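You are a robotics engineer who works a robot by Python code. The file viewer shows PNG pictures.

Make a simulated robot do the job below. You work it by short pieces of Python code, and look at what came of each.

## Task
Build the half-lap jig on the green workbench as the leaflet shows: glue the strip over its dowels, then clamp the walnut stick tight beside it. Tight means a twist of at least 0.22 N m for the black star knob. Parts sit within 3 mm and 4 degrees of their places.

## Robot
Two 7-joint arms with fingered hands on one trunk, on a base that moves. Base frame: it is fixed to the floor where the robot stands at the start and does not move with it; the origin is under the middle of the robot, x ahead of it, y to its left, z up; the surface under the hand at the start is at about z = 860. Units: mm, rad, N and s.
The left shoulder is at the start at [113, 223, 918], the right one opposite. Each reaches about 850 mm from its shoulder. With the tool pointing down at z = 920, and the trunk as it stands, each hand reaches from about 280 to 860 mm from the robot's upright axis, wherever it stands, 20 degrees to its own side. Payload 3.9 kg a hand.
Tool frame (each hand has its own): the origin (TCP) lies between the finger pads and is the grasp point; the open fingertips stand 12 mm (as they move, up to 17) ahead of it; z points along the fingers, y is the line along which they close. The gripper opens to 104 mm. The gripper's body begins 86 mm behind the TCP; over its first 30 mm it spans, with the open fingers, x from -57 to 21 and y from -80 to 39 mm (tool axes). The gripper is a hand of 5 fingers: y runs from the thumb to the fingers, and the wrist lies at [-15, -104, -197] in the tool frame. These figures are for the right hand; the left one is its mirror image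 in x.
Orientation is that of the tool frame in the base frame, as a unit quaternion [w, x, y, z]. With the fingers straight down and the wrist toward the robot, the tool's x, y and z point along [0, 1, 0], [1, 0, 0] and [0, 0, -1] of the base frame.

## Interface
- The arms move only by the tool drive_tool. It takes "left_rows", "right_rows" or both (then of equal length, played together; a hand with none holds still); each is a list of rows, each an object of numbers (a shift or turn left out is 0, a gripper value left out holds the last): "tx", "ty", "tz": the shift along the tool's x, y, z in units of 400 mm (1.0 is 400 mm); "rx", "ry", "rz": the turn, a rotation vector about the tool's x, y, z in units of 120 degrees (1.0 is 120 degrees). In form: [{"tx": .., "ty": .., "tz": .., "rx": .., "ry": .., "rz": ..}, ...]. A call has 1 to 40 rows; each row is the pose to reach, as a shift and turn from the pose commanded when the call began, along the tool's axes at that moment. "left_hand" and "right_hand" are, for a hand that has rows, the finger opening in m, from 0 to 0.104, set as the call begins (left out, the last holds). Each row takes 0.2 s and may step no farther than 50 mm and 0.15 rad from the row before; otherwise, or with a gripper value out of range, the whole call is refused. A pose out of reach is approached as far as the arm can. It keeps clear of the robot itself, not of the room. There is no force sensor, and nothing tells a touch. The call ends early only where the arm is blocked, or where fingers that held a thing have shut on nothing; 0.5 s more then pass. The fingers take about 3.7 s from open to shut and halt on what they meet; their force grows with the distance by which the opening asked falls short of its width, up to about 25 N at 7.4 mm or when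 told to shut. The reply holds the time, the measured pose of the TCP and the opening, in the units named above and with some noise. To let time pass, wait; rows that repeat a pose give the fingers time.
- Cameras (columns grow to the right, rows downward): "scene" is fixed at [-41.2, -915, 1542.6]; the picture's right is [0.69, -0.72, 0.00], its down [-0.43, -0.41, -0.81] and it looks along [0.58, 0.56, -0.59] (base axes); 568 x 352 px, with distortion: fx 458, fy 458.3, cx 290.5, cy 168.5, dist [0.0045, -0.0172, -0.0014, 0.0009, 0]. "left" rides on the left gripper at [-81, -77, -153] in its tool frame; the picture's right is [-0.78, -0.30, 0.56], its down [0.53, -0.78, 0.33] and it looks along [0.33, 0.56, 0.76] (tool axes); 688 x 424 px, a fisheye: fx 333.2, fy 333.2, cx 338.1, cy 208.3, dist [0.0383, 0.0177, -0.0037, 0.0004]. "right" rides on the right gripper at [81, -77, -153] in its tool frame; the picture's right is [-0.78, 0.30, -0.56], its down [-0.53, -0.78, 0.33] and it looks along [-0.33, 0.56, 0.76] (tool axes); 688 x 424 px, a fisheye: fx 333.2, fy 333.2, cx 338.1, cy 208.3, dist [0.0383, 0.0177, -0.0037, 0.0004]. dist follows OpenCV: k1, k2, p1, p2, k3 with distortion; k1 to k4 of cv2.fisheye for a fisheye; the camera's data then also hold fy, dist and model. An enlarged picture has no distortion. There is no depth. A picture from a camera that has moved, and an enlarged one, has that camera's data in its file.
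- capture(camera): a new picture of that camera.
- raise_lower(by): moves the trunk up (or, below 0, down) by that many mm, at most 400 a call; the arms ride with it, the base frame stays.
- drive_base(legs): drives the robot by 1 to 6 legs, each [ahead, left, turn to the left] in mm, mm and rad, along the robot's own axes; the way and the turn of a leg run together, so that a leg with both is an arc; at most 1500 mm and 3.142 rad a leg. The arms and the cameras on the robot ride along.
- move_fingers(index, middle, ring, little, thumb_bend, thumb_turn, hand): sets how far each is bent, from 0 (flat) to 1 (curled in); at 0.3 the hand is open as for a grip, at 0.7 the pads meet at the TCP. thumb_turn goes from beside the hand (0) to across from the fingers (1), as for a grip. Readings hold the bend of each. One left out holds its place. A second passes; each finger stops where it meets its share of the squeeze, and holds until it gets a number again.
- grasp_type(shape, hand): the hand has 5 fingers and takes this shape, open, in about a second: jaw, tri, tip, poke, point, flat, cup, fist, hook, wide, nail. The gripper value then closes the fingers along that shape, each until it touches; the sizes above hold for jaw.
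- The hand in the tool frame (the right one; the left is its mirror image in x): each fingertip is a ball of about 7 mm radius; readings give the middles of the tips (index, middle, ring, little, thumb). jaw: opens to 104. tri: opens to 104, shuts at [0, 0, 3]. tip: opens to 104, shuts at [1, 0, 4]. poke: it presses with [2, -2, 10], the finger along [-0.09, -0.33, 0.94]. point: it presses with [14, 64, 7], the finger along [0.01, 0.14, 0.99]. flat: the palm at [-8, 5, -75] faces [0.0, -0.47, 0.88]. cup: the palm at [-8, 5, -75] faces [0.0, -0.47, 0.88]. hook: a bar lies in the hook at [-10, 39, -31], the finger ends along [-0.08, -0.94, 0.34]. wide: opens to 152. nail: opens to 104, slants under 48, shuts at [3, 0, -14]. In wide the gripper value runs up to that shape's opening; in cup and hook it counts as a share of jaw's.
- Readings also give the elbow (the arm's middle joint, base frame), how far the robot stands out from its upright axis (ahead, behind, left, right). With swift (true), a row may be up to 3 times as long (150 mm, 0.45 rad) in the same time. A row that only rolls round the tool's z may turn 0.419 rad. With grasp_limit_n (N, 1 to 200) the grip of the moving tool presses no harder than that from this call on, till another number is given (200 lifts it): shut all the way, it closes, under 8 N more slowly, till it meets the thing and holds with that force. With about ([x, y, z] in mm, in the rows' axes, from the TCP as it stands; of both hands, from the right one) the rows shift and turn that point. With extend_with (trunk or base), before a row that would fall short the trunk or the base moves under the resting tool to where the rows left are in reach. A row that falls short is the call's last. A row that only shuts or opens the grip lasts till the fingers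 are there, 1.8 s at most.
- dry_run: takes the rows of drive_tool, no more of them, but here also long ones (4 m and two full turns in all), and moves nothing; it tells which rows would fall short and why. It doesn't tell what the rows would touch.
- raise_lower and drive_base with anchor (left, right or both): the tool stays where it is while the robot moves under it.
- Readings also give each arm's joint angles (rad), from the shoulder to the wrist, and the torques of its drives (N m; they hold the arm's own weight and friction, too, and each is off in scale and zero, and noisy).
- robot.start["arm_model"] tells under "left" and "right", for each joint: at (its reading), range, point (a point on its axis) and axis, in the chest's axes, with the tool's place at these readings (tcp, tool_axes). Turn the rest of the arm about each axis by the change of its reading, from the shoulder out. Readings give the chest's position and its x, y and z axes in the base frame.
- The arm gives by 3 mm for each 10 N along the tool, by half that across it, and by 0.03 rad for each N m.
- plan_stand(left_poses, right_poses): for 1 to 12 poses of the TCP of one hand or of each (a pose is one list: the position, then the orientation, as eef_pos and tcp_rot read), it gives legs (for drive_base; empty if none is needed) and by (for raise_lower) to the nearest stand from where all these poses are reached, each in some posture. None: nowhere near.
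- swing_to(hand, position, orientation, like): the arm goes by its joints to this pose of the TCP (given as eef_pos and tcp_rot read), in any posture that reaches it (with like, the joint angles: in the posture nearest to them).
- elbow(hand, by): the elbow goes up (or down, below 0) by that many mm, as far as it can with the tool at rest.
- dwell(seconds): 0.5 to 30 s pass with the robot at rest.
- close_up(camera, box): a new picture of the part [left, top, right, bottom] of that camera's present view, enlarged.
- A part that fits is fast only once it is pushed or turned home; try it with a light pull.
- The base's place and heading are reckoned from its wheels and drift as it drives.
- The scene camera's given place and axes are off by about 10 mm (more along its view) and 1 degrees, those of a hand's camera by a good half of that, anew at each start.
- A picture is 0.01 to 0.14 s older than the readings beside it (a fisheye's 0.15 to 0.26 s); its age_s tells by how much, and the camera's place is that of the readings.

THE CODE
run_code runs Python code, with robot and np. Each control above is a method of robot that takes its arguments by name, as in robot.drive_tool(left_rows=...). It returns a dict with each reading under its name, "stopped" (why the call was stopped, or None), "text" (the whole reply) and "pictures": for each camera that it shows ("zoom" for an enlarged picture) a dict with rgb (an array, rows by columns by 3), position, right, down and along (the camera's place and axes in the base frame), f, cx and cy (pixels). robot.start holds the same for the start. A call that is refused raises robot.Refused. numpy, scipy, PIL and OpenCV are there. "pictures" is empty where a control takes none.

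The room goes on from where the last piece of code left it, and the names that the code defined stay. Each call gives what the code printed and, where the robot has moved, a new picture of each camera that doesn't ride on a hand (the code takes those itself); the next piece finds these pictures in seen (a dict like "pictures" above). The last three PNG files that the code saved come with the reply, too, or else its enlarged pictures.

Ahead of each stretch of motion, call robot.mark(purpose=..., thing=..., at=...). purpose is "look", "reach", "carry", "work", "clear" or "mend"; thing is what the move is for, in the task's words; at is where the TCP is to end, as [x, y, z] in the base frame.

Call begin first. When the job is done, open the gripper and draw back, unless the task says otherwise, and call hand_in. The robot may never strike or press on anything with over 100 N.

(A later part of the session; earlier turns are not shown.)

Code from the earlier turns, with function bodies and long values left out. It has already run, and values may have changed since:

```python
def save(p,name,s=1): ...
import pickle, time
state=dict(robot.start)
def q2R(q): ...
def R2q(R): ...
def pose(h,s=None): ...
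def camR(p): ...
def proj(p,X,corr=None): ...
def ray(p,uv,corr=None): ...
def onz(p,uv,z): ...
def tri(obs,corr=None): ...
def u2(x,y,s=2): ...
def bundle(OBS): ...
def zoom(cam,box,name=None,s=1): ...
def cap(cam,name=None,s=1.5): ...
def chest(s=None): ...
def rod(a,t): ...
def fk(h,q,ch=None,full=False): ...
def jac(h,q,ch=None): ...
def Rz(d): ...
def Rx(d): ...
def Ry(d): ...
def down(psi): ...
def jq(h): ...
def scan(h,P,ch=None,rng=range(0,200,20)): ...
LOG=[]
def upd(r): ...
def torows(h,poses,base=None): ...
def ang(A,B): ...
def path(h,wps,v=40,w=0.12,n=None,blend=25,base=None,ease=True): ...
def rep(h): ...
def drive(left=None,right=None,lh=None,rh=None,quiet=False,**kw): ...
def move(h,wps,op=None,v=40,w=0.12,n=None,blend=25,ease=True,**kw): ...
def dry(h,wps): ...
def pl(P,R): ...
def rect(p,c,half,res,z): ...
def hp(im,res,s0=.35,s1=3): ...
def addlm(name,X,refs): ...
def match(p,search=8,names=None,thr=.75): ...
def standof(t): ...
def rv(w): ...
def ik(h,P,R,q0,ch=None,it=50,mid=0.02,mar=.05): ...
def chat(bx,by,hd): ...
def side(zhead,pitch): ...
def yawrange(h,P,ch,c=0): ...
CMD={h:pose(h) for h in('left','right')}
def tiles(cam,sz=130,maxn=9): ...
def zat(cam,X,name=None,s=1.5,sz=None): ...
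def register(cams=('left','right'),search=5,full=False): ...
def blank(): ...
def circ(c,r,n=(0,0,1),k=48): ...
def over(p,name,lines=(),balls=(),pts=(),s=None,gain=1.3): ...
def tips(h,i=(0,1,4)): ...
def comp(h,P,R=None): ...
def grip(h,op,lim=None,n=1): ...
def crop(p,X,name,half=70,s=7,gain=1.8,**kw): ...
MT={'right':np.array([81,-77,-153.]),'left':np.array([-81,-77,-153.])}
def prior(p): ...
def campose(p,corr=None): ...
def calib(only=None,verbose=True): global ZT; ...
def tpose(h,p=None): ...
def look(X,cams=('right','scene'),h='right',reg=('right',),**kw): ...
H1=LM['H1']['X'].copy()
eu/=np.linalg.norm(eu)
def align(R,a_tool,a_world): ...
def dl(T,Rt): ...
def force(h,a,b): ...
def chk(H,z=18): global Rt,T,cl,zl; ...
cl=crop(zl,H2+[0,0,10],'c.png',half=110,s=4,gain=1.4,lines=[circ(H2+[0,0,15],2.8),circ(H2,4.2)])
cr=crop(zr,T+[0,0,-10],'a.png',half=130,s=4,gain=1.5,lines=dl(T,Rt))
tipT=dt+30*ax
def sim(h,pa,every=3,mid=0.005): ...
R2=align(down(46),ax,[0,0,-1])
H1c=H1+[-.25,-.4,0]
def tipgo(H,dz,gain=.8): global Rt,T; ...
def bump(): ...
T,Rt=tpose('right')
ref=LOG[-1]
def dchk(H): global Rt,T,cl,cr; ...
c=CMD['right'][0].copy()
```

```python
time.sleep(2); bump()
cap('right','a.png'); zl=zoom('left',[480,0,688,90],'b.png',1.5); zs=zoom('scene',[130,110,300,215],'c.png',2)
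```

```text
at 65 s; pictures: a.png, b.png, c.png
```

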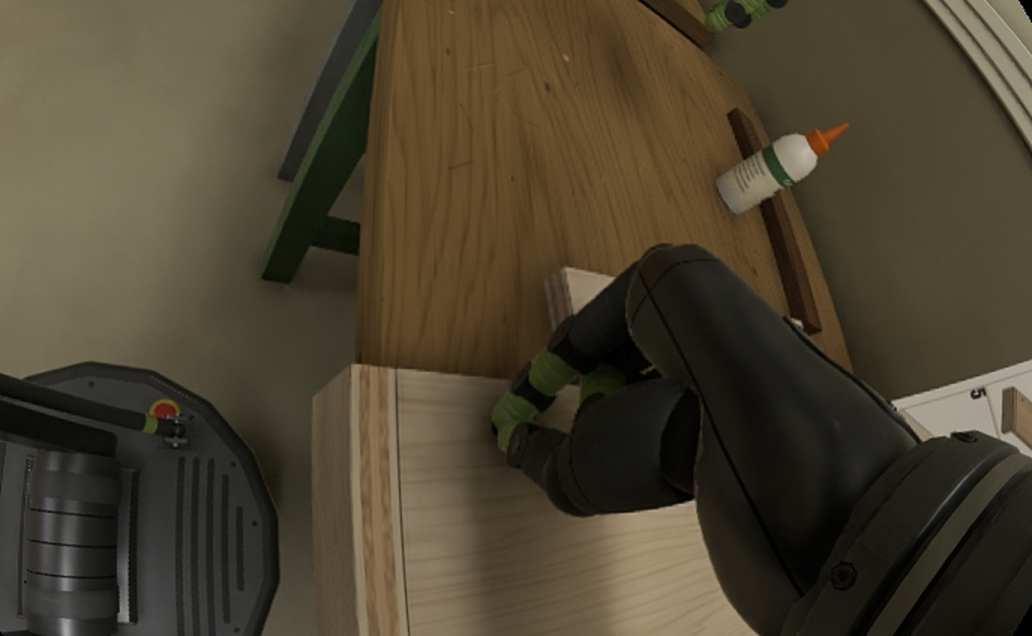

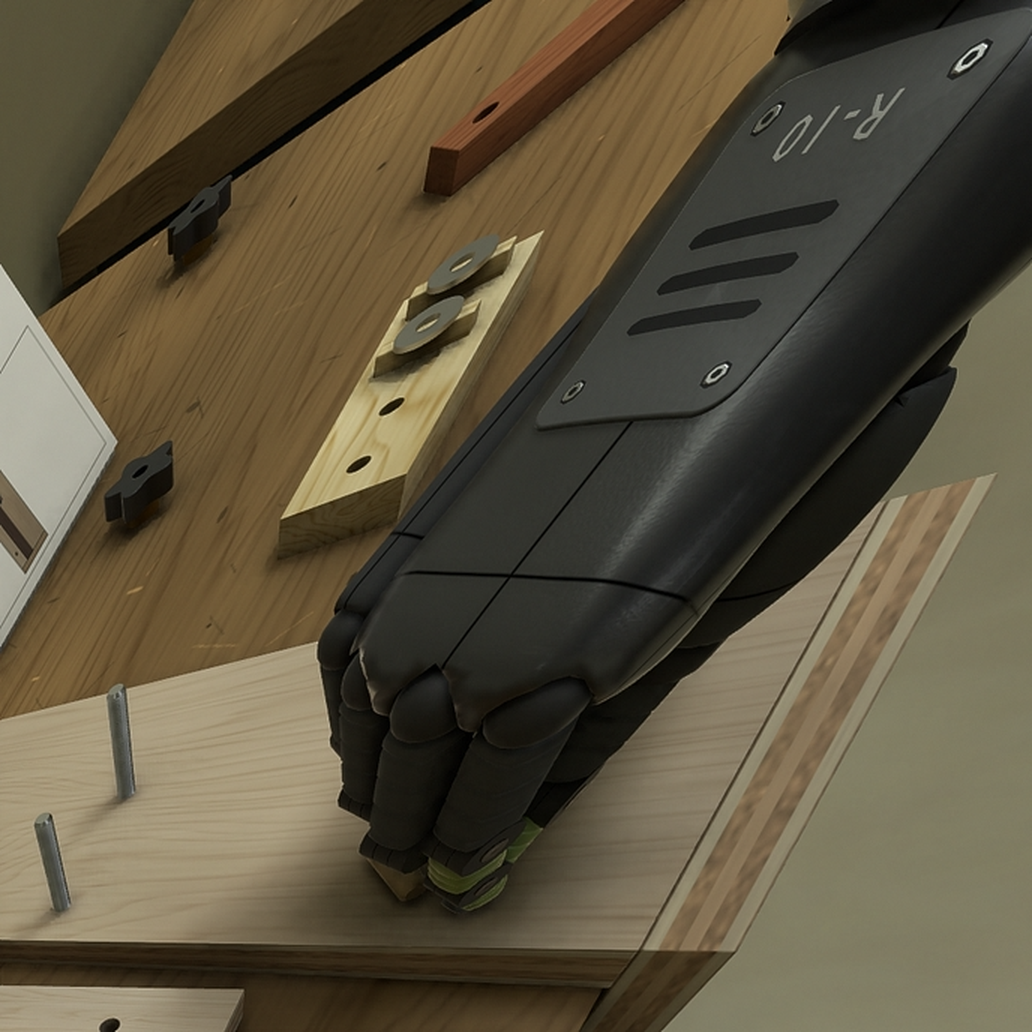

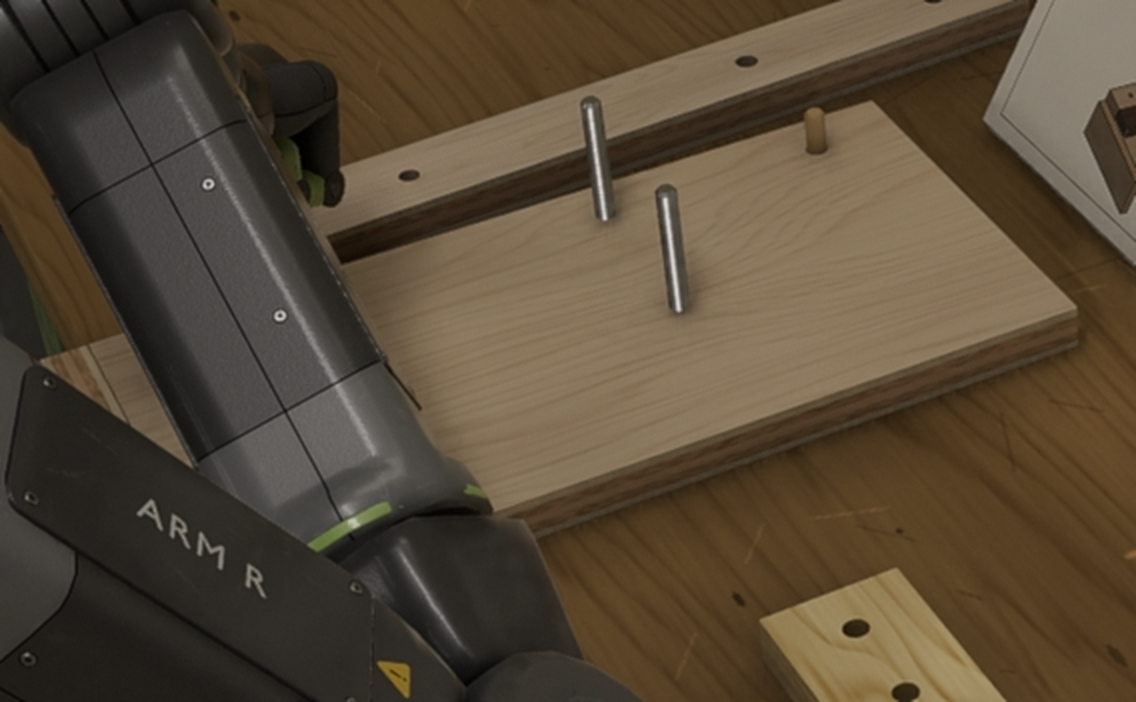

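```python
robot.mark(purpose='mend',thing='second dowel',at=[450,-65,880])
c=CMD['right'][0].copy()
move('right',[(c+[-2,2,14],R2),(c+[0,-5,60],down(46))],op=30,v=15)
upd(robot.grasp_type(shape='nail',hand='right')); print(state['right_fingertips'])
register()
zr=zat('right',(450,-68,882),'a.png');zl=zat('left',(450,-68,882),'b.png',sz=80)
```

```text
right at [422.2 -61.3 946.6] err [0.6 1.6 0.4] rot [ 0.    -0.     0.002] open 30.0 q [ 0.815  0.225 -1.197  2.37   0.658 -1.653  0.578] t 66.3
[[0.4, 58.0, 1.8], [-8.3, -3.7, -48.2], [-25.3, -6.9, -55.6], [-35.6, -8.6, -62.0], [-0.2, -59.3, 2.2]]
[1, 5, 1, 4, 5, 2, 1, 3, 2, 17, 11, 10, 2, 1]
('left', 67.2) 24 med 0.10 bad 2 vs tcp [ 0.6  0.3 -1.7] vs cam [-0.6  0.5  0.2] [-1.4 -0.3 -0.9]
('right', 67.2) 41 med 0.06 bad 0 vs tcp [-0.4  0.8 -0. ] vs cam [-0.4  0.3  0.5] [ 0.7  1.  -2.5]
at 67 s; pictures: scene, a.png, b.png
```

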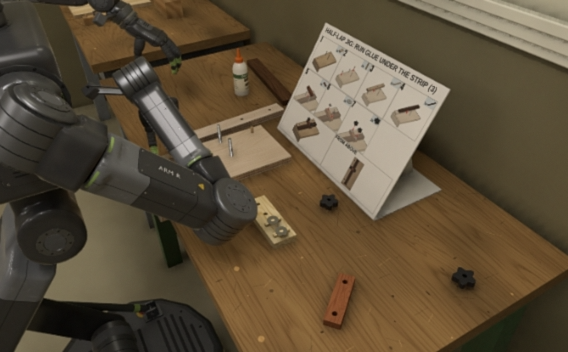

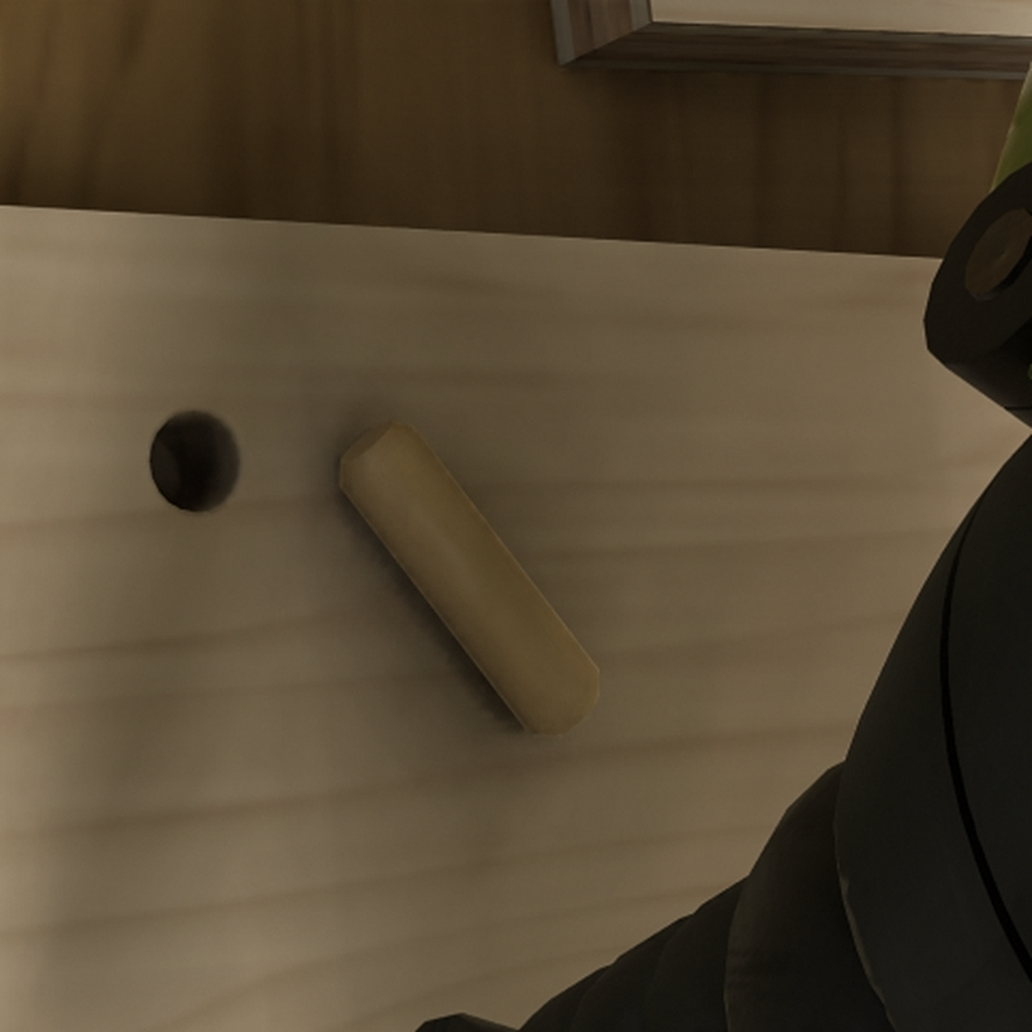

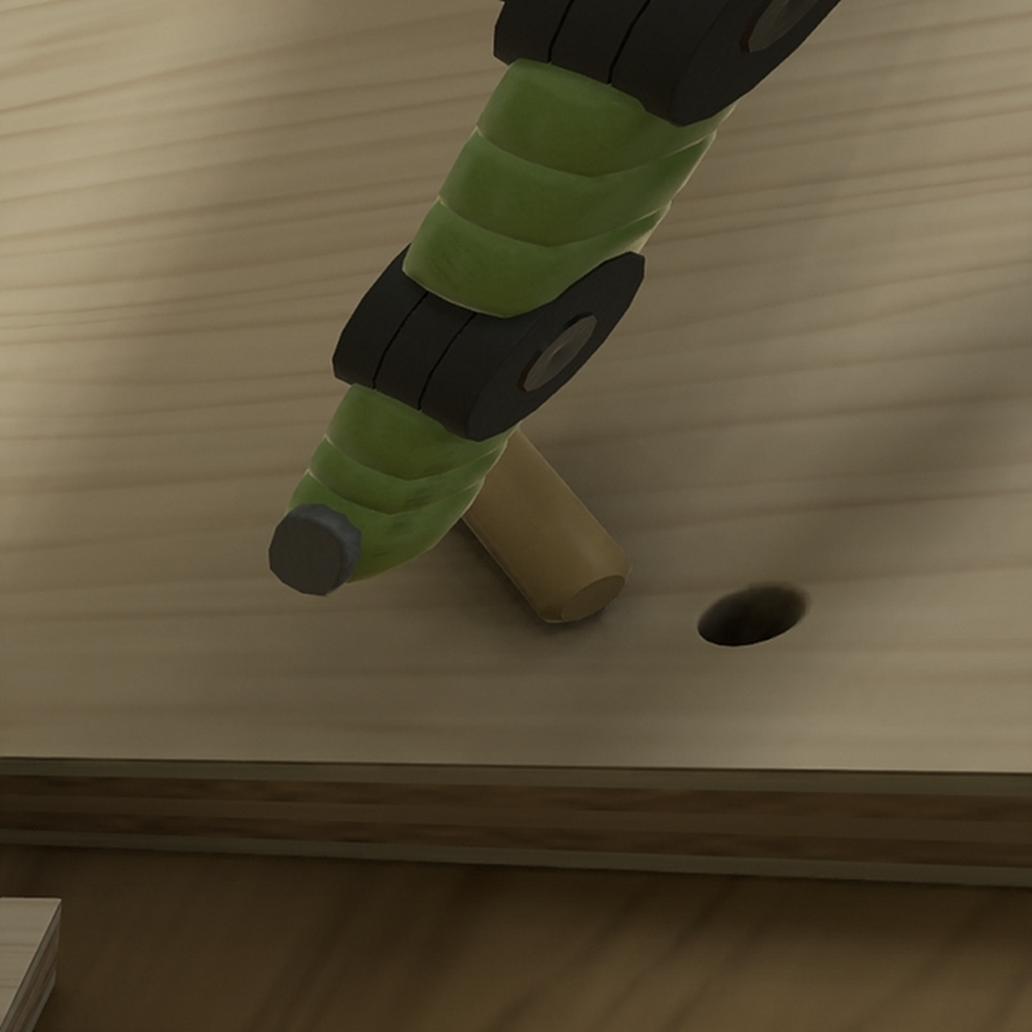

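```python
ZB=877.8
E1,e=tri([(zr,u2(367,444,1.5)),(zl,u2(594,597,1.5))]); E2=onz(zr,u2(566,711,1.5),E1[2]); print(E1,e,E2,np.linalg.norm(E1-E2))
da=(E1-E2)/np.linalg.norm(E1-E2); psiD=np.degrees(np.arctan2(da[1],da[0]))-90; print(psiD)
def info(h,P,R,q0=None):
    q,e=ik(h,P,R,jq(h) if q0 is None else q0,None,120,mid=.01); pts=fk(h,q,None,True)[2]; C=P+R@MT[h]
    print(q.round(2),round(e,1),'elbow',pts[3].round(),'u',(pts[3]@eu).round(),'wrist',pts[5].round(),'u',(pts[5]@eu).round(),'cam',C.round(),'u',(C@eu).round()); return q
for th in(70,):
    for psi in(70,85,100,115):
        R=down(psi)@Ry(-th); P=H1+[0,0,19]-R@[3,0,-12]; print('right',psi,R.T@[0,0,-1]); info('right',P,R); dry('right',[(P+[0,0,70],R),(P,R)])
    for psi in(-75,-90,-105,-120):
        R=down(psi)@Ry(th); P=H1+[0,0,19]-R@[-3,0,-12]; print('left',psi); info('left',P,R)
zoom('scene',[60,55,200,160],'a.png',2)
```

```text
[436.6   -59.29  882.263] [0.08, 0.08] [447.372 -86.594 882.263] 29.35248644526866
21.529296367258667
right 70 [0.94  0.    0.342]
[ 0.94  0.12 -2.16  2.26 -0.63 -1.71  0.26] 0.0 elbow [ 355. -372.  993.] u 452.0 wrist [230. -96. 977.] u 248.0 cam [247. -73. 872.] u 258.0
right hand would fall short: row 1, 2 (row 1: the arm would meet the robot's body; short by 11.0 mm and 0.646 rad; another posture of the arm reaches the last pose; with extend_with the robot looks for a place from which the rows are in reach)
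right fingertips at the last pose, as now bent (base frame): [[457.0, -6.0, 895.0], [394.0, -49.0, 919.0], [391.0, -51.0, 938.0], [389.0, -51.0, 951.0], [416.0, -116.0, 895.0]]
right 85 [0.94  0.    0.342]
[ 0.9   0.36 -2.07  2.33 -0.68 -1.25  0.12] 0.0 elbow [ 313. -440.  994.] u 434.0 wrist [ 247. -145.  977.] u 279.0 cam [ 258. -118.  872.] u 282.0
right hand would fall short: row 1, 2 (row 1: the arm would meet the robot's body; short by 9.0 mm and 0.541 rad; another posture of the arm reaches the last pose; with extend_with the robot looks for a place from which the rows are in reach)
right fingertips at the last pose, as now bent (base frame): [[443.0, 1.0, 895.0], [393.0, -57.0, 919.0], [391.0, -59.0, 938.0], [389.0, -60.0, 951.0], [432.0, -115.0, 895.0]]
right 100 [0.94  0.    0.342]
[ 0.83  0.57 -1.89  2.33 -0.58 -0.75 -0.06] 0.0 elbow [ 263. -489. 1000.] u 402.0 wrist [ 276. -187.  977.] u 320.0 cam [ 280. -159.  872.] u 315.0
right hand would fall short: row 1 (row 1: joint 4 at its end (1 is at the shoulder); short by 13.0 mm and 0.785 rad; another posture of the arm reaches the last pose; with extend_with the robot looks for a place from which the rows are in reach)
right fingertips at the last pose, as now bent (base frame): [[427.0, 4.0, 895.0], [394.0, -64.0, 919.0], [393.0, -68.0, 938.0], [392.0, -69.0, 951.0], [448.0, -111.0, 895.0]]
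right 115 [0.94  0.    0.342]
[ 0.85  0.68 -1.77  2.28 -0.25 -0.33 -0.35] 0.0 elbow [ 249. -514. 1019.] u 396.0 wrist [ 315. -221.  977.] u 368.0 cam [ 311. -192.  872.] u 356.0
right hand would fall short: row 1 (row 1: joint 4 at its end (1 is at the shoulder); short by 13.0 mm and 0.838 rad; another posture of the arm reaches the last pose; with extend_with the robot looks for a place from which the rows are in reach)
right fingertips at the last pose, as now bent (base frame): [[412.0, 3.0, 895.0], [398.0, -72.0, 919.0], [397.0, -75.0, 938.0], [396.0, -77.0, 951.0], [461.0, -103.0, 895.0]]
left -75
[ 0.47  0.47 -1.89  2.39 -1.06 -1.88  0.05] 0.1 elbow [417. 238. 925.] u 322.0 wrist [234.   2. 977.] u 222.0 cam [249. -22. 872.] u 244.0
left -90
[ 0.94  0.42 -2.38  2.46 -0.87 -1.96  0.37] 2.5 elbow [ 518.  195. 1003.] u 432.0 wrist [255.  48. 974.] u 227.0 cam [264.  22. 872.] u 244.0
left -105
[ 1.07  0.58 -2.52  2.46 -1.   -1.61  0.45] 12.9 elbow [ 534.  242. 1045.] u 432.0 wrist [288.  87. 962.] u 246.0 cam [289.  60. 872.] u 256.0
left -120
[ 1.18  0.86 -2.52  2.46 -1.15 -1.09  0.51] 10.4 elbow [ 521.  319. 1094.] u 396.0 wrist [333. 120. 965.] u 279.0 cam [324.  91. 872.] u 280.0
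at 67 s; pictures: scene, a.png
```

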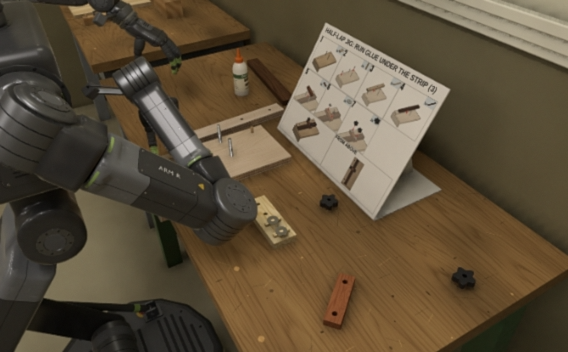

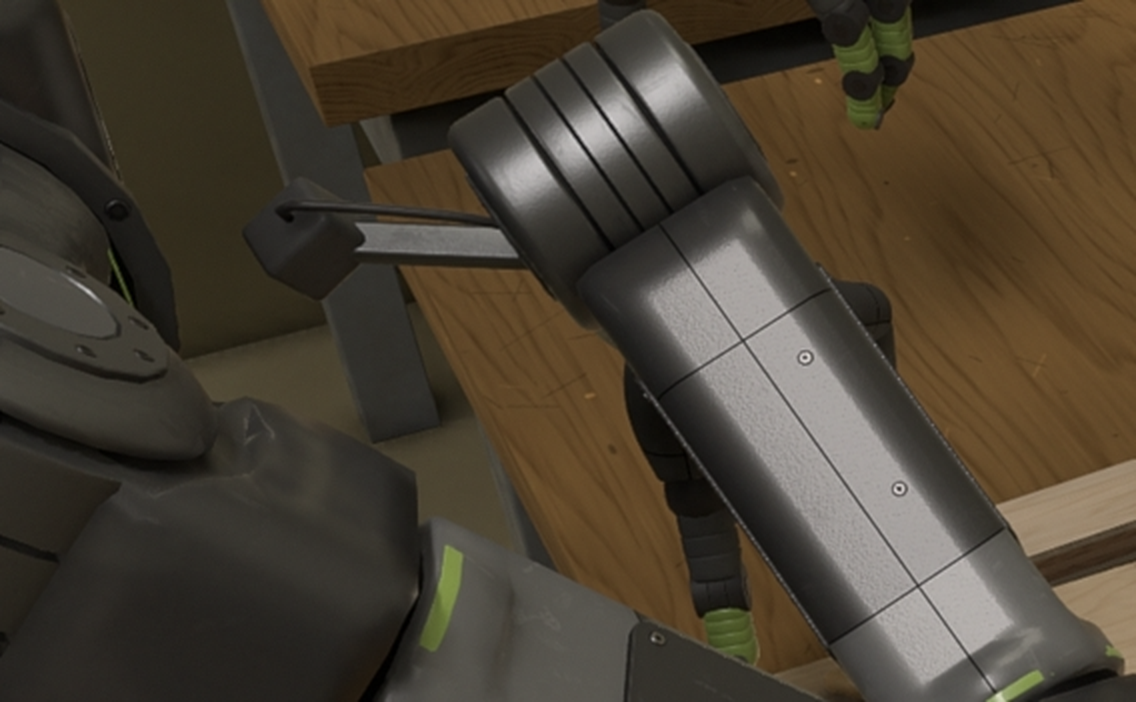

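```python
G=E2+da*8.5; G[2]=ZB+4
Rp=down(psiD)@Ry(22); Pp=G+[0,0,20]-Rp@[2,0,-10]
pa=path('right',[(Pp,Rp)],n=12); dry('right',pa+[(Pp-[0,0,20],Rp)]); sim('right',pa+[(Pp-[0,0,20],Rp)],mid=0); print(state['right_elbow'])
```

```text
every row is in reach
right fingertips at the last pose, as now bent (base frame): [[497.0, -55.0, 870.0], [449.0, -102.0, 913.0], [453.0, -120.0, 914.0], [457.0, -132.0, 916.0], [389.0, -98.0, 870.0]]
0 [422. -63. 945.] [ 0.81  0.24 -1.18  2.37  0.67 -1.64  0.57] 0.0 elbow [ 325. -403.  980.] wrist [ 360. -150. 1142.]
3 [428. -67. 930.] [ 0.73  0.3  -1.15  2.35  0.64 -1.56  0.63] 0.0 elbow [ 300. -413.  965.] wrist [ 367. -163. 1123.]
6 [435. -71. 913.] [ 0.63  0.35 -1.1   2.33  0.61 -1.47  0.7 ] 0.0 elbow [ 270. -421.  950.] wrist [ 373. -179. 1100.]
9 [442. -76. 897.] [ 0.54  0.39 -1.05  2.29  0.59 -1.38  0.77] 0.0 elbow [ 242. -426.  938.] wrist [ 378. -193. 1076.]
12 [444. -77. 872.] [ 0.48  0.42 -1.05  2.25  0.55 -1.3   0.76] 0.0 elbow [ 222. -428.  931.] wrist [ 379. -197. 1049.]
[329.2, -400.4, 977.2]
at 67 s; pictures: scene
```

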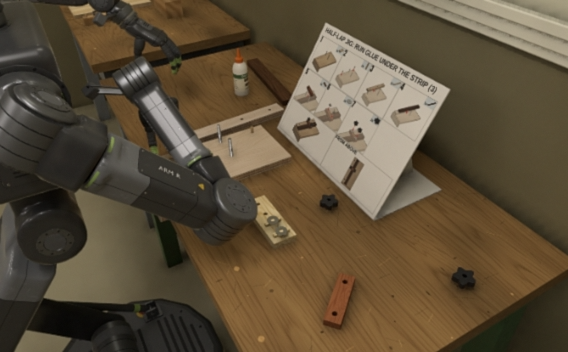

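```python
upd(robot.elbow(hand='right',by=40)); print(state['right_elbow'])
Pp=G+[0,0,26]-Rp@[2,0,-10]
drive(right=path('right',[(Pp,Rp)],n=13)+[(Pp,Rp)],rh=18); print(state['right_elbow'],state['right_fingertips'])
register()
zr,zl=look(G+[0,0,14],cams=('right','left'),reg=None,balls=tips('right',(0,4)),pts=[G,E1])
zl=zat('left',G+[0,0,20],sz=70); over(zl,'b.png',balls=tips('right',(0,4)),pts=[G,E1]);
```

```text
[351.5, -422.0, 1021.7]
right at [444.9 -77.7 897.1] err [ 1.3 -0.8 -0.7] rot [ 0.002  0.002 -0.004] open 17.5 q [ 0.668  0.454 -1.18   2.295  0.604 -1.292  0.941] t 71.1
[264.9, -455.9, 965.2] [[3.2, 15.4, -13.3], [-8.7, -3.8, -46.6], [-24.9, -7.4, -54.6], [-37.4, -8.2, -61.8], [2.8, -17.1, -14.6]]
[1, 5, 1, 4, 5, 2, 1, 3, 2, 1, 3, 3, 2, 3, 1, 4]
('left', 71.1) 24 med 0.10 bad 2 vs tcp [ 0.5  0.3 -1.6] vs cam [-0.7  0.5  0.4] [-1.4 -0.5 -0.9]
('right', 71.1) 17 med 0.14 bad 0 vs tcp [-1.8  1.   0.1] vs cam [-1.4 -0.1 -1.1] [-6.7 -1.4  7. ]
at 71 s; pictures: scene, a.png, b.png
```

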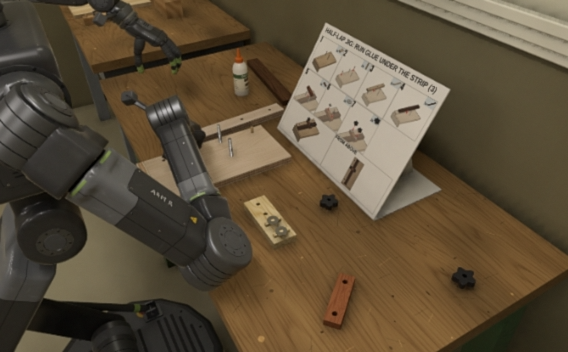

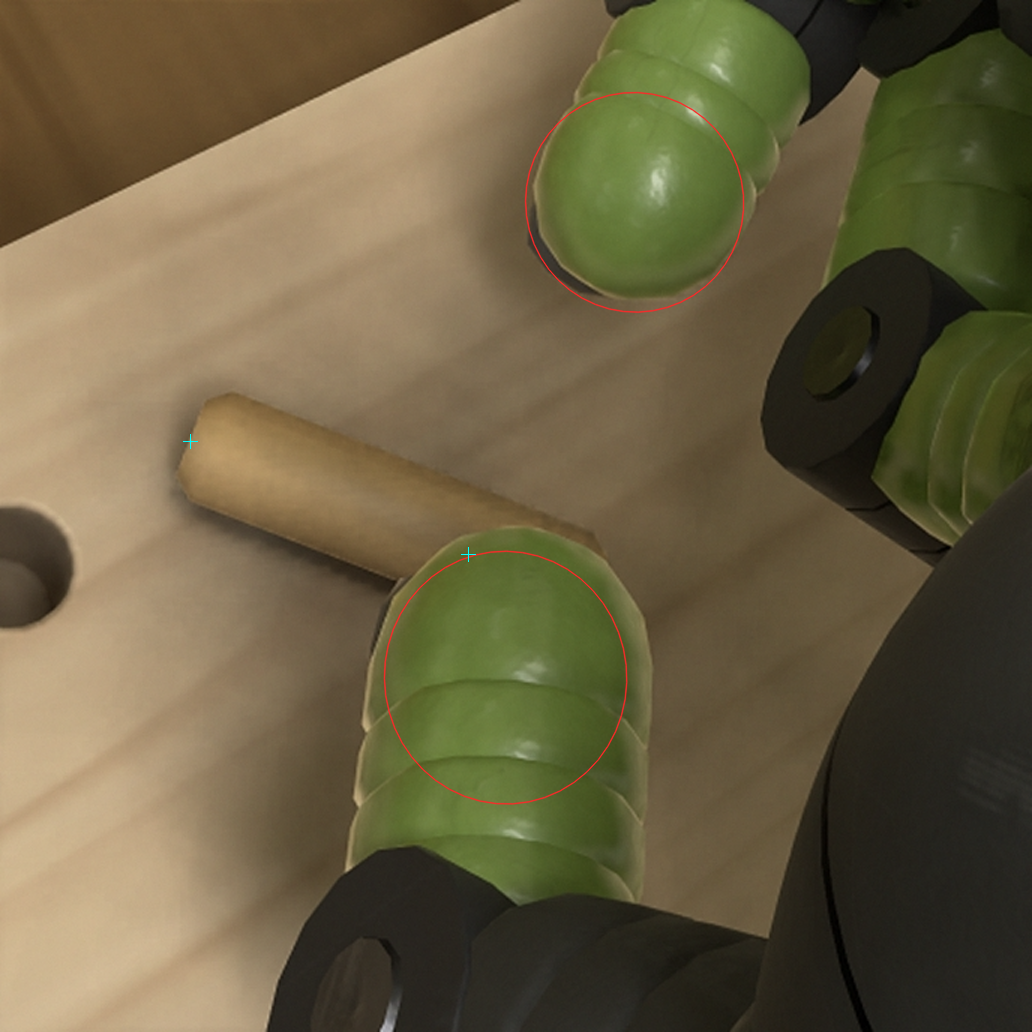

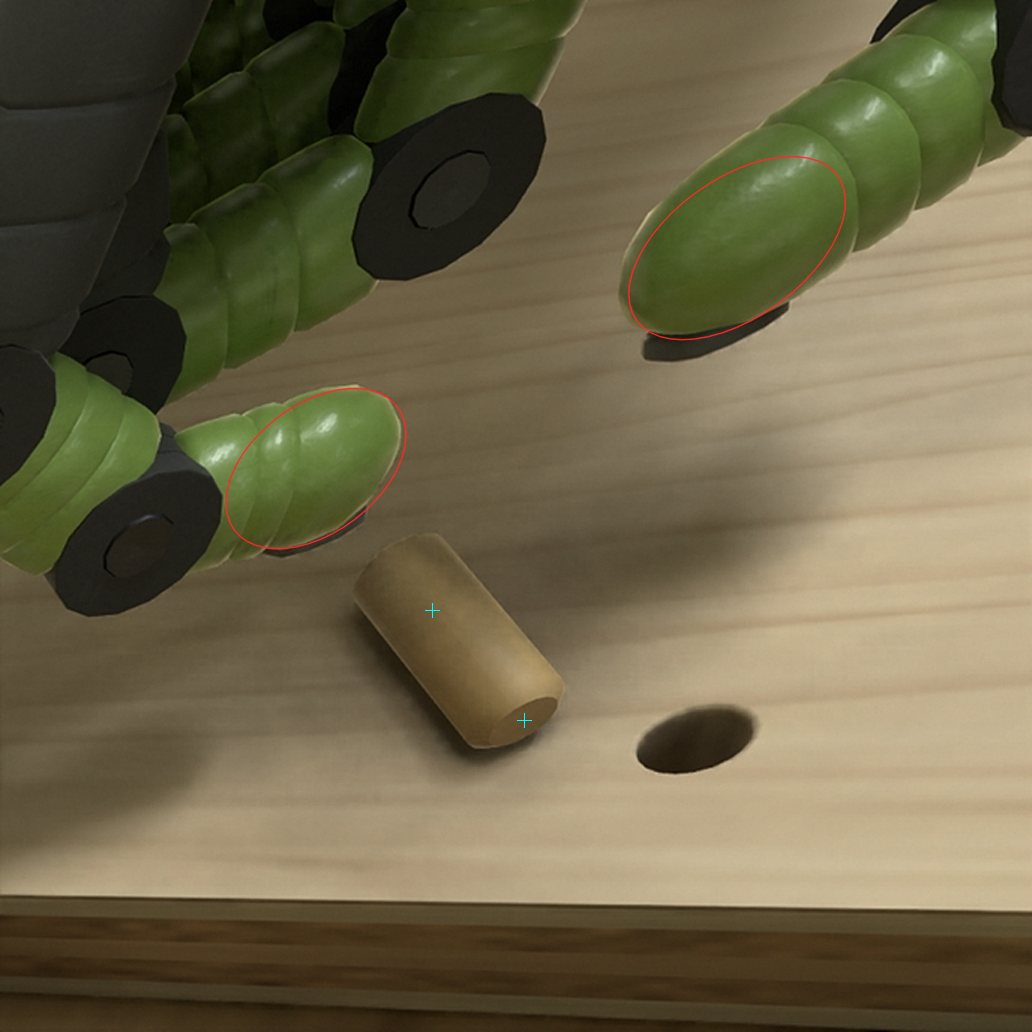

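```python
ref=LOG[-1]; tp=tips('right',(0,4)); mid=(tp[0][0]+tp[1][0])/2; print(mid-G)
d=np.r_[G[:2],ZB+6.5]-mid; c=CMD['right'][0]+d
drive(right=path('right',[(c+[0,0,8],Rp),(c,Rp)],v=6,blend=4)+[(c,Rp)]*2)
register(); tp=tips('right',(0,4)); print([t[0]-[G[0],G[1],ZB] for t in tp],(tp[0][0]+tp[1][0])/2-G,force('right',ref,LOG[-1]),state['right_fingertips'],state['right_elbow'])
zr=zat('right',G); over(zr,'a.png',balls=tp,pts=[G,E1]); zl=zat('left',G,sz=70); over(zl,'b.png',balls=tp,pts=[G,E1]);
```

```text
[-1.066 -0.51  29.436]
right at [443.7 -74.5 871.7] err [-0.9  1.9  0.9] rot [ 0.001 -0.001  0.001] open 18.2 q [ 0.634  0.469 -1.222  2.246  0.557 -1.213  0.922] t 73.0
[2, 3, 1, 2, 5, 2, 3, 1, 2, 13, 5, 3, 10, 8, 0, 4, 3]
('left', 73.0) 21 med 0.11 bad 0 vs tcp [ 0.7  0.1 -1.6] vs cam [-0.5  0.2  0.4] [-0.6 -0.8 -0.8]
('right', 73.0) 46 med 0.06 bad 0 vs tcp [ 1.1 -0.5 -0.4] vs cam [-0.8 -1.1 -0.4] [-0.4  0.2 -1.8]
[array([16.325,  6.716,  6.403]), array([-14.363,  -5.695,   9.702])] [0.981 0.51  4.052] (array([ 1.5,  0.7, -4.1]), array([-0.34,  0.62, -0.85, -1.46, -0.13, -0.52, -0.13])) [[2.1, 15.8, -13.1], [-8.7, -3.8, -46.6], [-24.9, -7.4, -54.6], [-37.4, -8.2, -61.8], [3.0, -17.3, -16.3]] [252.6, -457.5, 961.4]
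at 73 s; pictures: scene, a.png, b.png
```

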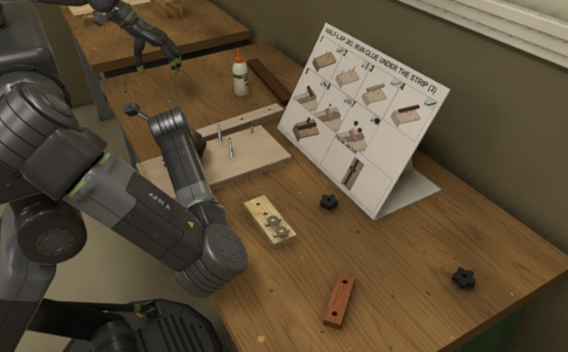

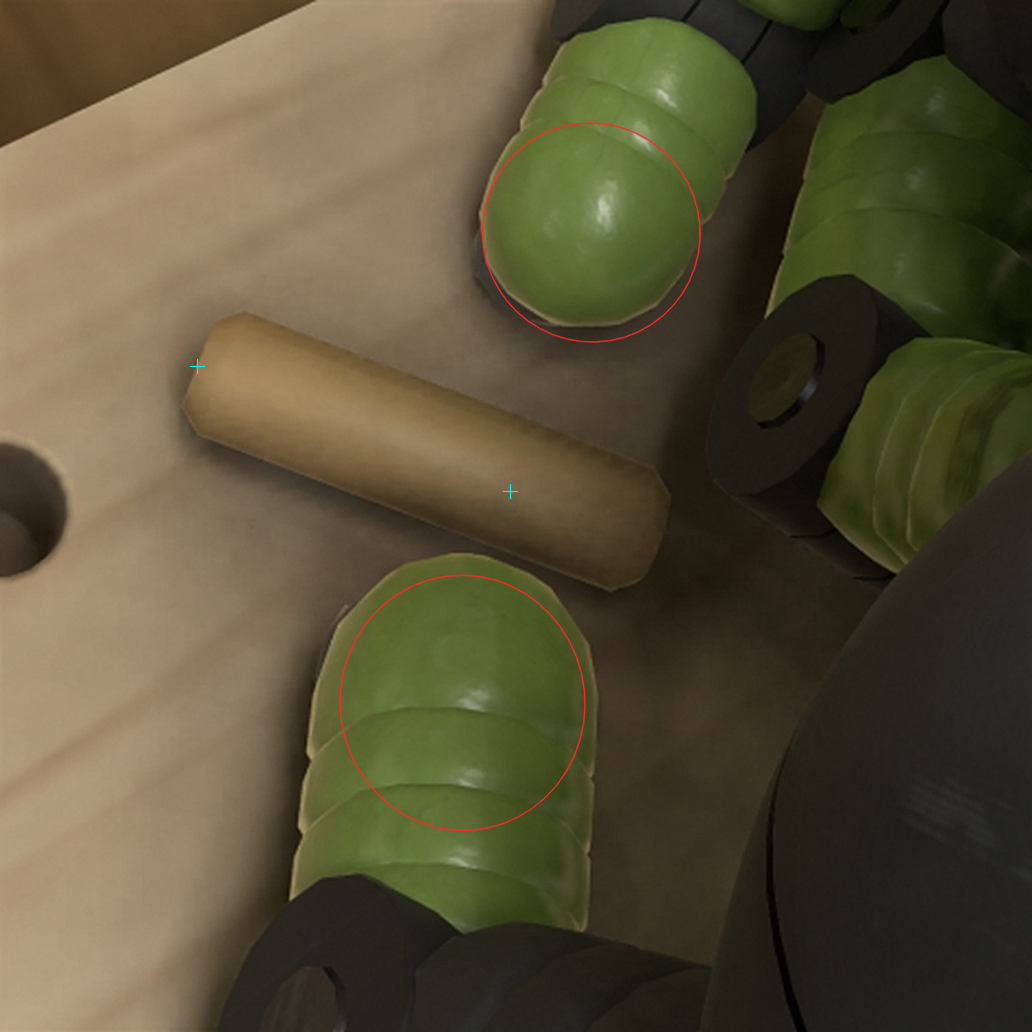

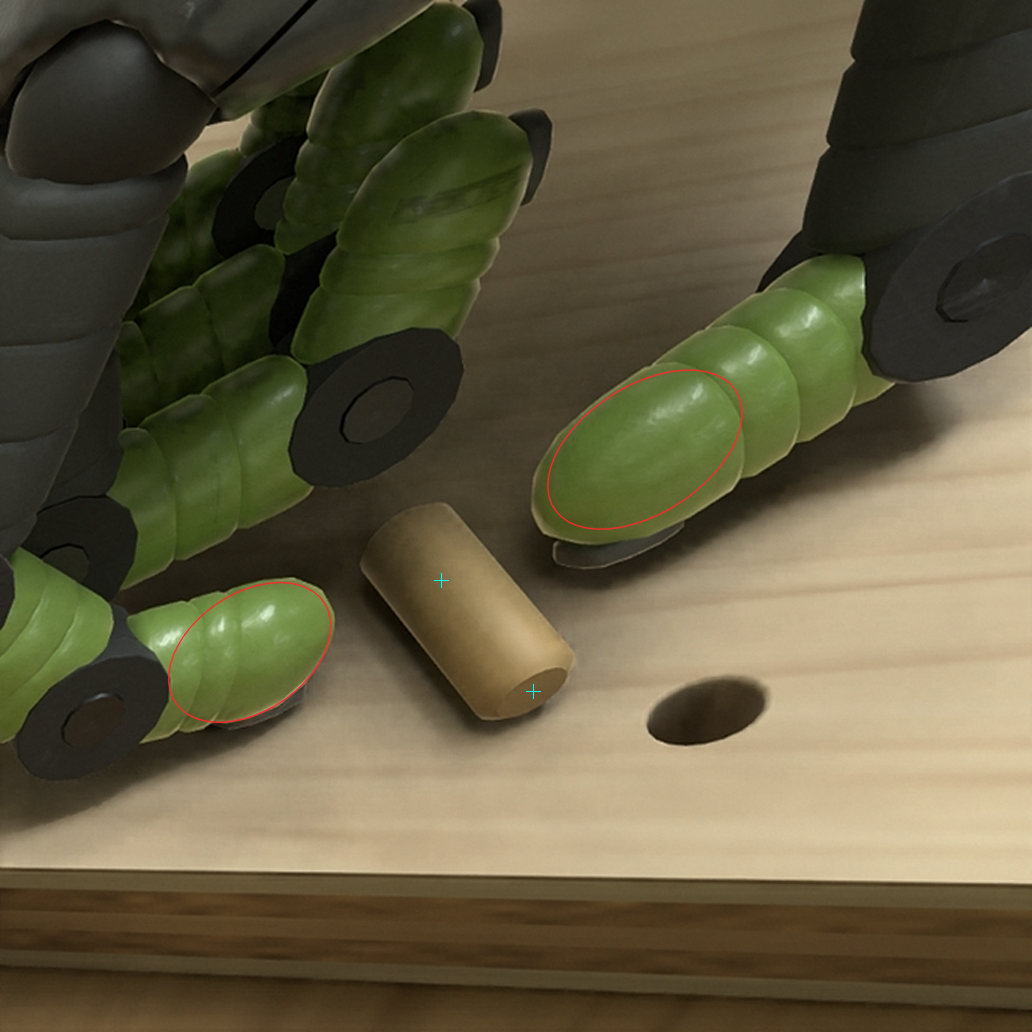

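```python
grip('right',0,5)
za=zat('right',G,'c.png')
c=CMD['right'][0].copy()
drive(right=[(c+[0,0,z],Rp) for z in(5,12,12)]); print(state['right_fingertips'])
register(); tp=tips('right',(0,4))
zr=zat('right',G+[0,0,10]); over(zr,'a.png',balls=tp,pts=[G,E1]); zl=zat('left',G+[0,0,10],sz=70); over(zl,'b.png',balls=tp,pts=[G,E1]);
```

```text
right at [443.9 -74.7 871.4] err [-0.7  1.7  0.6] rot [ 0.002  0.002 -0.004] open 3.4 q [ 0.634  0.469 -1.22   2.246  0.555 -1.213  0.922] t 74.5
[[3.4, 5.8, -13.6], [-8.3, -4.5, -50.8], [-24.9, -6.2, -59.2], [-36.5, -8.1, -64.9], [2.7, -11.6, -16.4]]
right at [445.8 -74.6 882.4] err [ 1.2  1.8 -0.4] rot [ 0.001  0.003 -0.004] open 2.9 q [ 0.653  0.459 -1.206  2.264  0.576 -1.246  0.932] t 75.5
[[3.4, 5.8, -13.6], [-8.1, -2.8, -53.8], [-25.3, -4.9, -62.4], [-37.3, -7.0, -67.6], [2.7, -11.6, -16.4]]
[2, 5, 1, 4, 5, 2, 1, 3, 2, 15, 7, 3, 5, 10, 0, 2, 3]
('left', 75.5) 25 med 0.10 bad 1 vs tcp [ 0.7  0.4 -1.7] vs cam [-0.5  0.5  0.2] [-1.6 -0.4 -1.1]
('right', 75.5) 45 med 0.07 bad 0 vs tcp [-0.1  0.1 -0.3] vs cam [-0.9 -0.5  1.7] [ 0.8 -0.4  1.6]
at 75 s; pictures: scene, c.png, a.png, b.png
```

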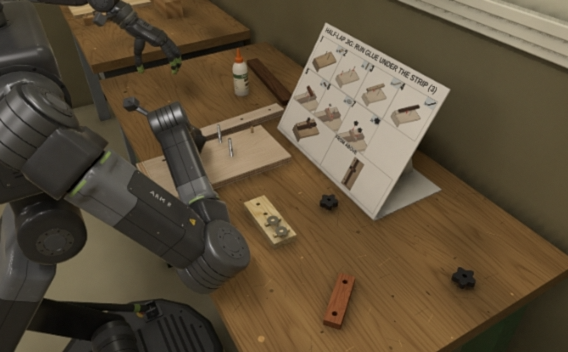

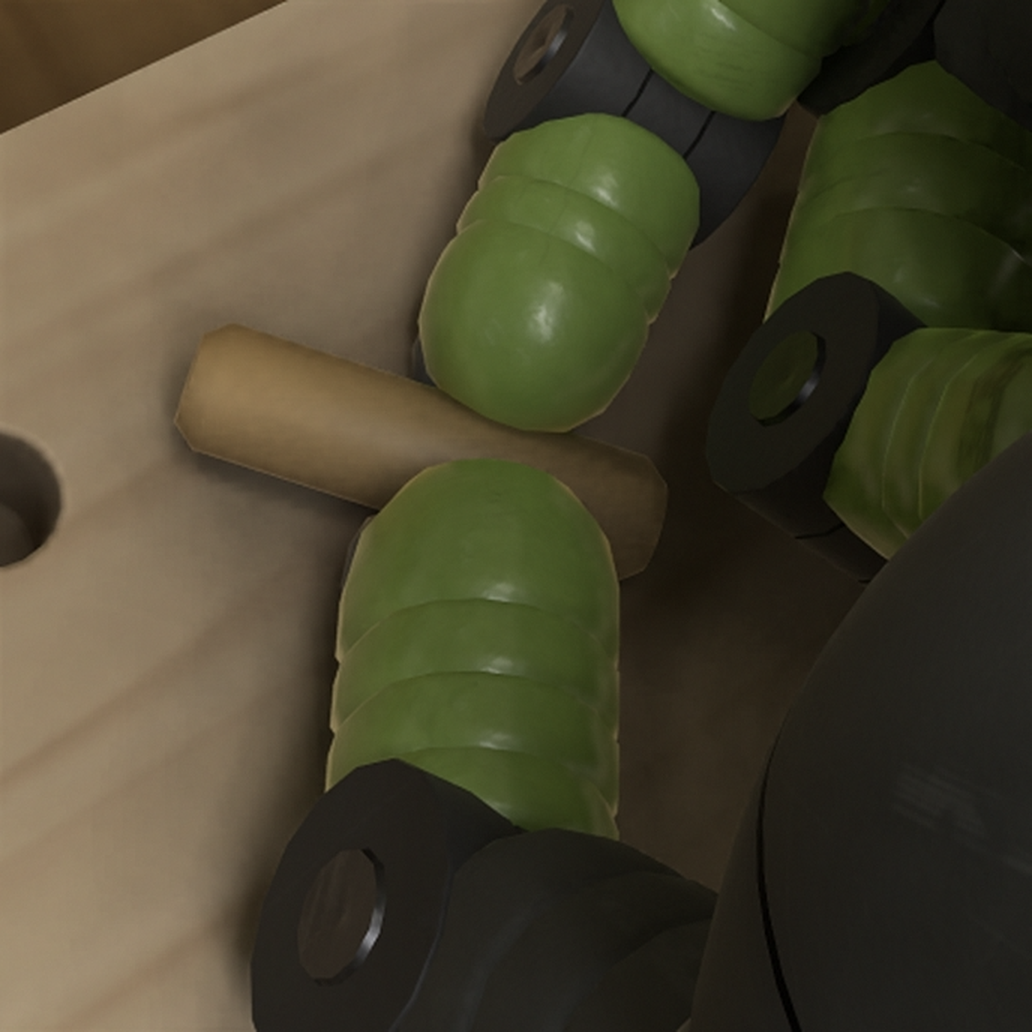

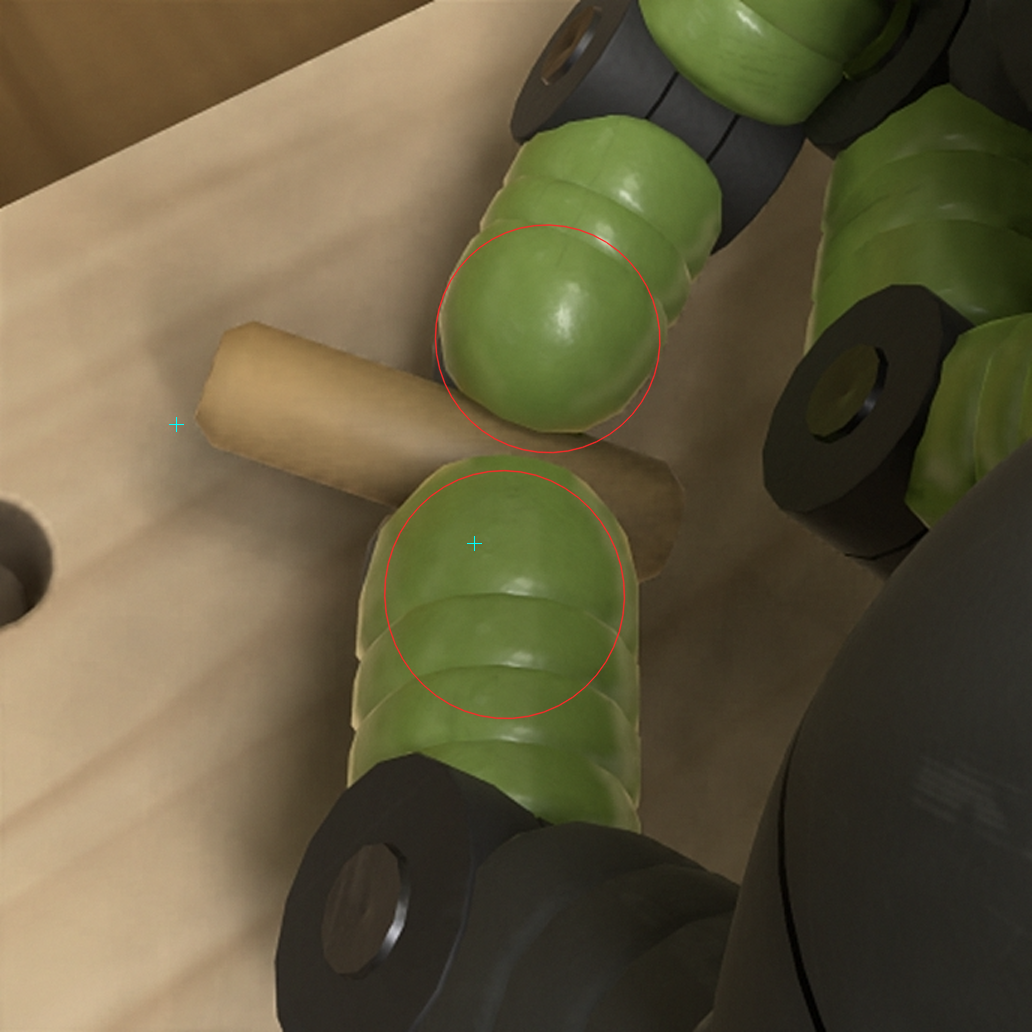

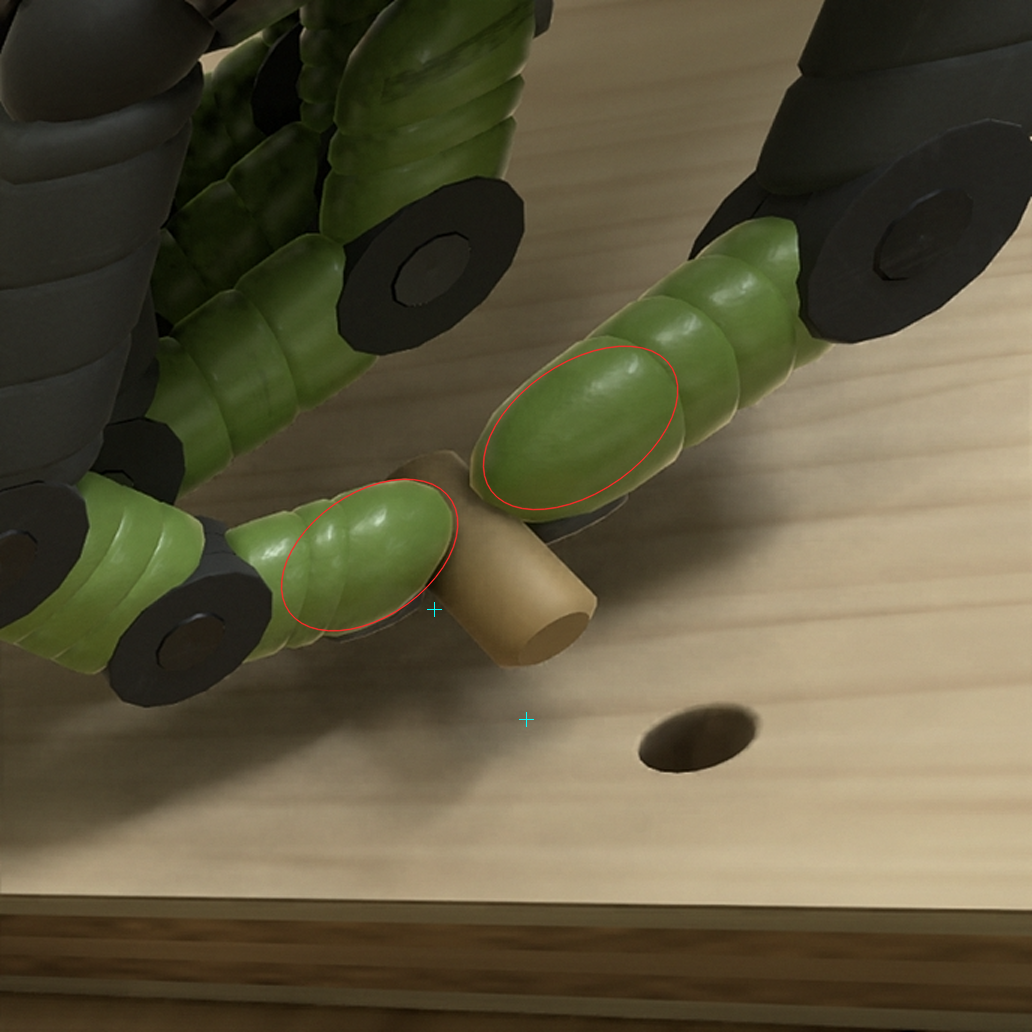

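```python
T,Rt=tpose('right')
A,e=tri([(zr,u2(207,381,1.5)),(zl,u2(557,637,1.5))]); B,e2=tri([(zr,u2(675,533,1.5)),(zl,u2(421,476,1.5))]); print(A,B,e,e2,np.linalg.norm(A-B))
tipT=Rt.T@(A-T); dt=Rt.T@(B-T); ax=(tipT-dt)/np.linalg.norm(tipT-dt); db=tipT-2*ax; print(tipT,ax)
def dl(T,Rt): return [circ(T+Rt@dt,2.8,Rt@ax),circ(T+Rt@db,3.9,Rt@ax),circ(T+Rt@tipT,2.8,Rt@ax)]
def pathabout(h,pt,wps,**kw):
    P0,R0=CMD[h]; return [(P-R@pt,R) for P,R in path(h,wps,base=(P0+R0@pt,R0),**kw)]
R2=align(down(106)@Ry(-68),ax,[0,0,-1])
pa=pathabout('right',tipT,[(H1+[10,-12,14],down(75)@Ry(-8)),(H1+[5,-8,13],down(100)@Ry(-40)),(H1c+[-.5,-1.5,8],R2)],w=.11)
r=dry('right',pa+[(pa[-1][0]-[0,0,14],R2)]); sim('right',pa,mid=0); print([((P+R@MT['right']).round().tolist(),round((P+R@MT['right'])@eu)) for P,R in pa[-8::2]+pa[-1:]])
```

```text
[436.217 -60.151 892.246] [448.025 -87.486 893.282] [0.02, 0.02] [0.72, 0.72] 29.793674507544385
[19.426 -3.612 -3.102] [ 0.912 -0.034  0.408]
every row is in reach
right fingertips at the last pose, as now bent (base frame): [[417.0, -49.0, 891.0], [389.0, -68.0, 917.0], [389.0, -70.0, 936.0], [390.0, -73.0, 949.0], [420.0, -66.0, 892.0]]
0 [445. -76. 883.] [ 0.66  0.47 -1.21  2.26  0.59 -1.24  0.92] 0.0 elbow [ 257. -456.  965.] wrist [ 380. -196. 1060.]
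3 [447. -76. 884.] [ 0.72  0.47 -1.24  2.25  0.64 -1.21  0.79] 0.0 elbow [ 270. -460.  976.] wrist [ 388. -195. 1064.]
6 [450. -75. 887.] [ 0.83  0.45 -1.31  2.21  0.75 -1.16  0.53] 0.0 elbow [ 295. -463.  998.] wrist [ 400. -189. 1073.]
9 [453. -72. 889.] [ 0.94  0.42 -1.38  2.18  0.84 -1.14  0.26] 0.0 elbow [ 321. -461. 1021.] wrist [ 410. -178. 1082.]
12 [453. -68. 892.] [ 1.03  0.4  -1.46  2.18  0.88 -1.12  0.02] 0.0 elbow [ 339. -458. 1039.] wrist [ 408. -167. 1088.]
15 [450. -62. 897.] [ 1.02  0.43 -1.53  2.28  0.69 -1.02 -0.14] 0.0 elbow [ 330. -467. 1038.] wrist [ 376. -170. 1078.]
18 [444. -57. 901.] [ 1.01  0.49 -1.62  2.34  0.49 -0.9  -0.32] 0.0 elbow [ 316. -480. 1037.] wrist [ 349. -179. 1062.]
21 [437. -53. 902.] [ 0.82  0.59 -1.66  2.38  0.06 -0.71 -0.4 ] 0.0 elbow [ 262. -494. 1003.] wrist [ 310. -195. 1020.]
24 [432. -51. 902.] [ 0.7   0.64 -1.64  2.35 -0.15 -0.57 -0.44] 0.0 elbow [ 229. -498.  988.] wrist [ 295. -202.  995.]
25 [432. -51. 902.] [ 0.69  0.64 -1.64  2.35 -0.17 -0.56 -0.44] 0.0 elbow [ 226. -498.  987.] wrist [ 294. -203.  993.]
[([300.0, -160.0, 967.0], 334), ([290.0, -167.0, 932.0], 327), ([287.0, -171.0, 904.0], 326), ([287.0, -172.0, 890.0], 326), ([287.0, -172.0, 888.0], 326)]
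at 75 s; pictures: scene
```

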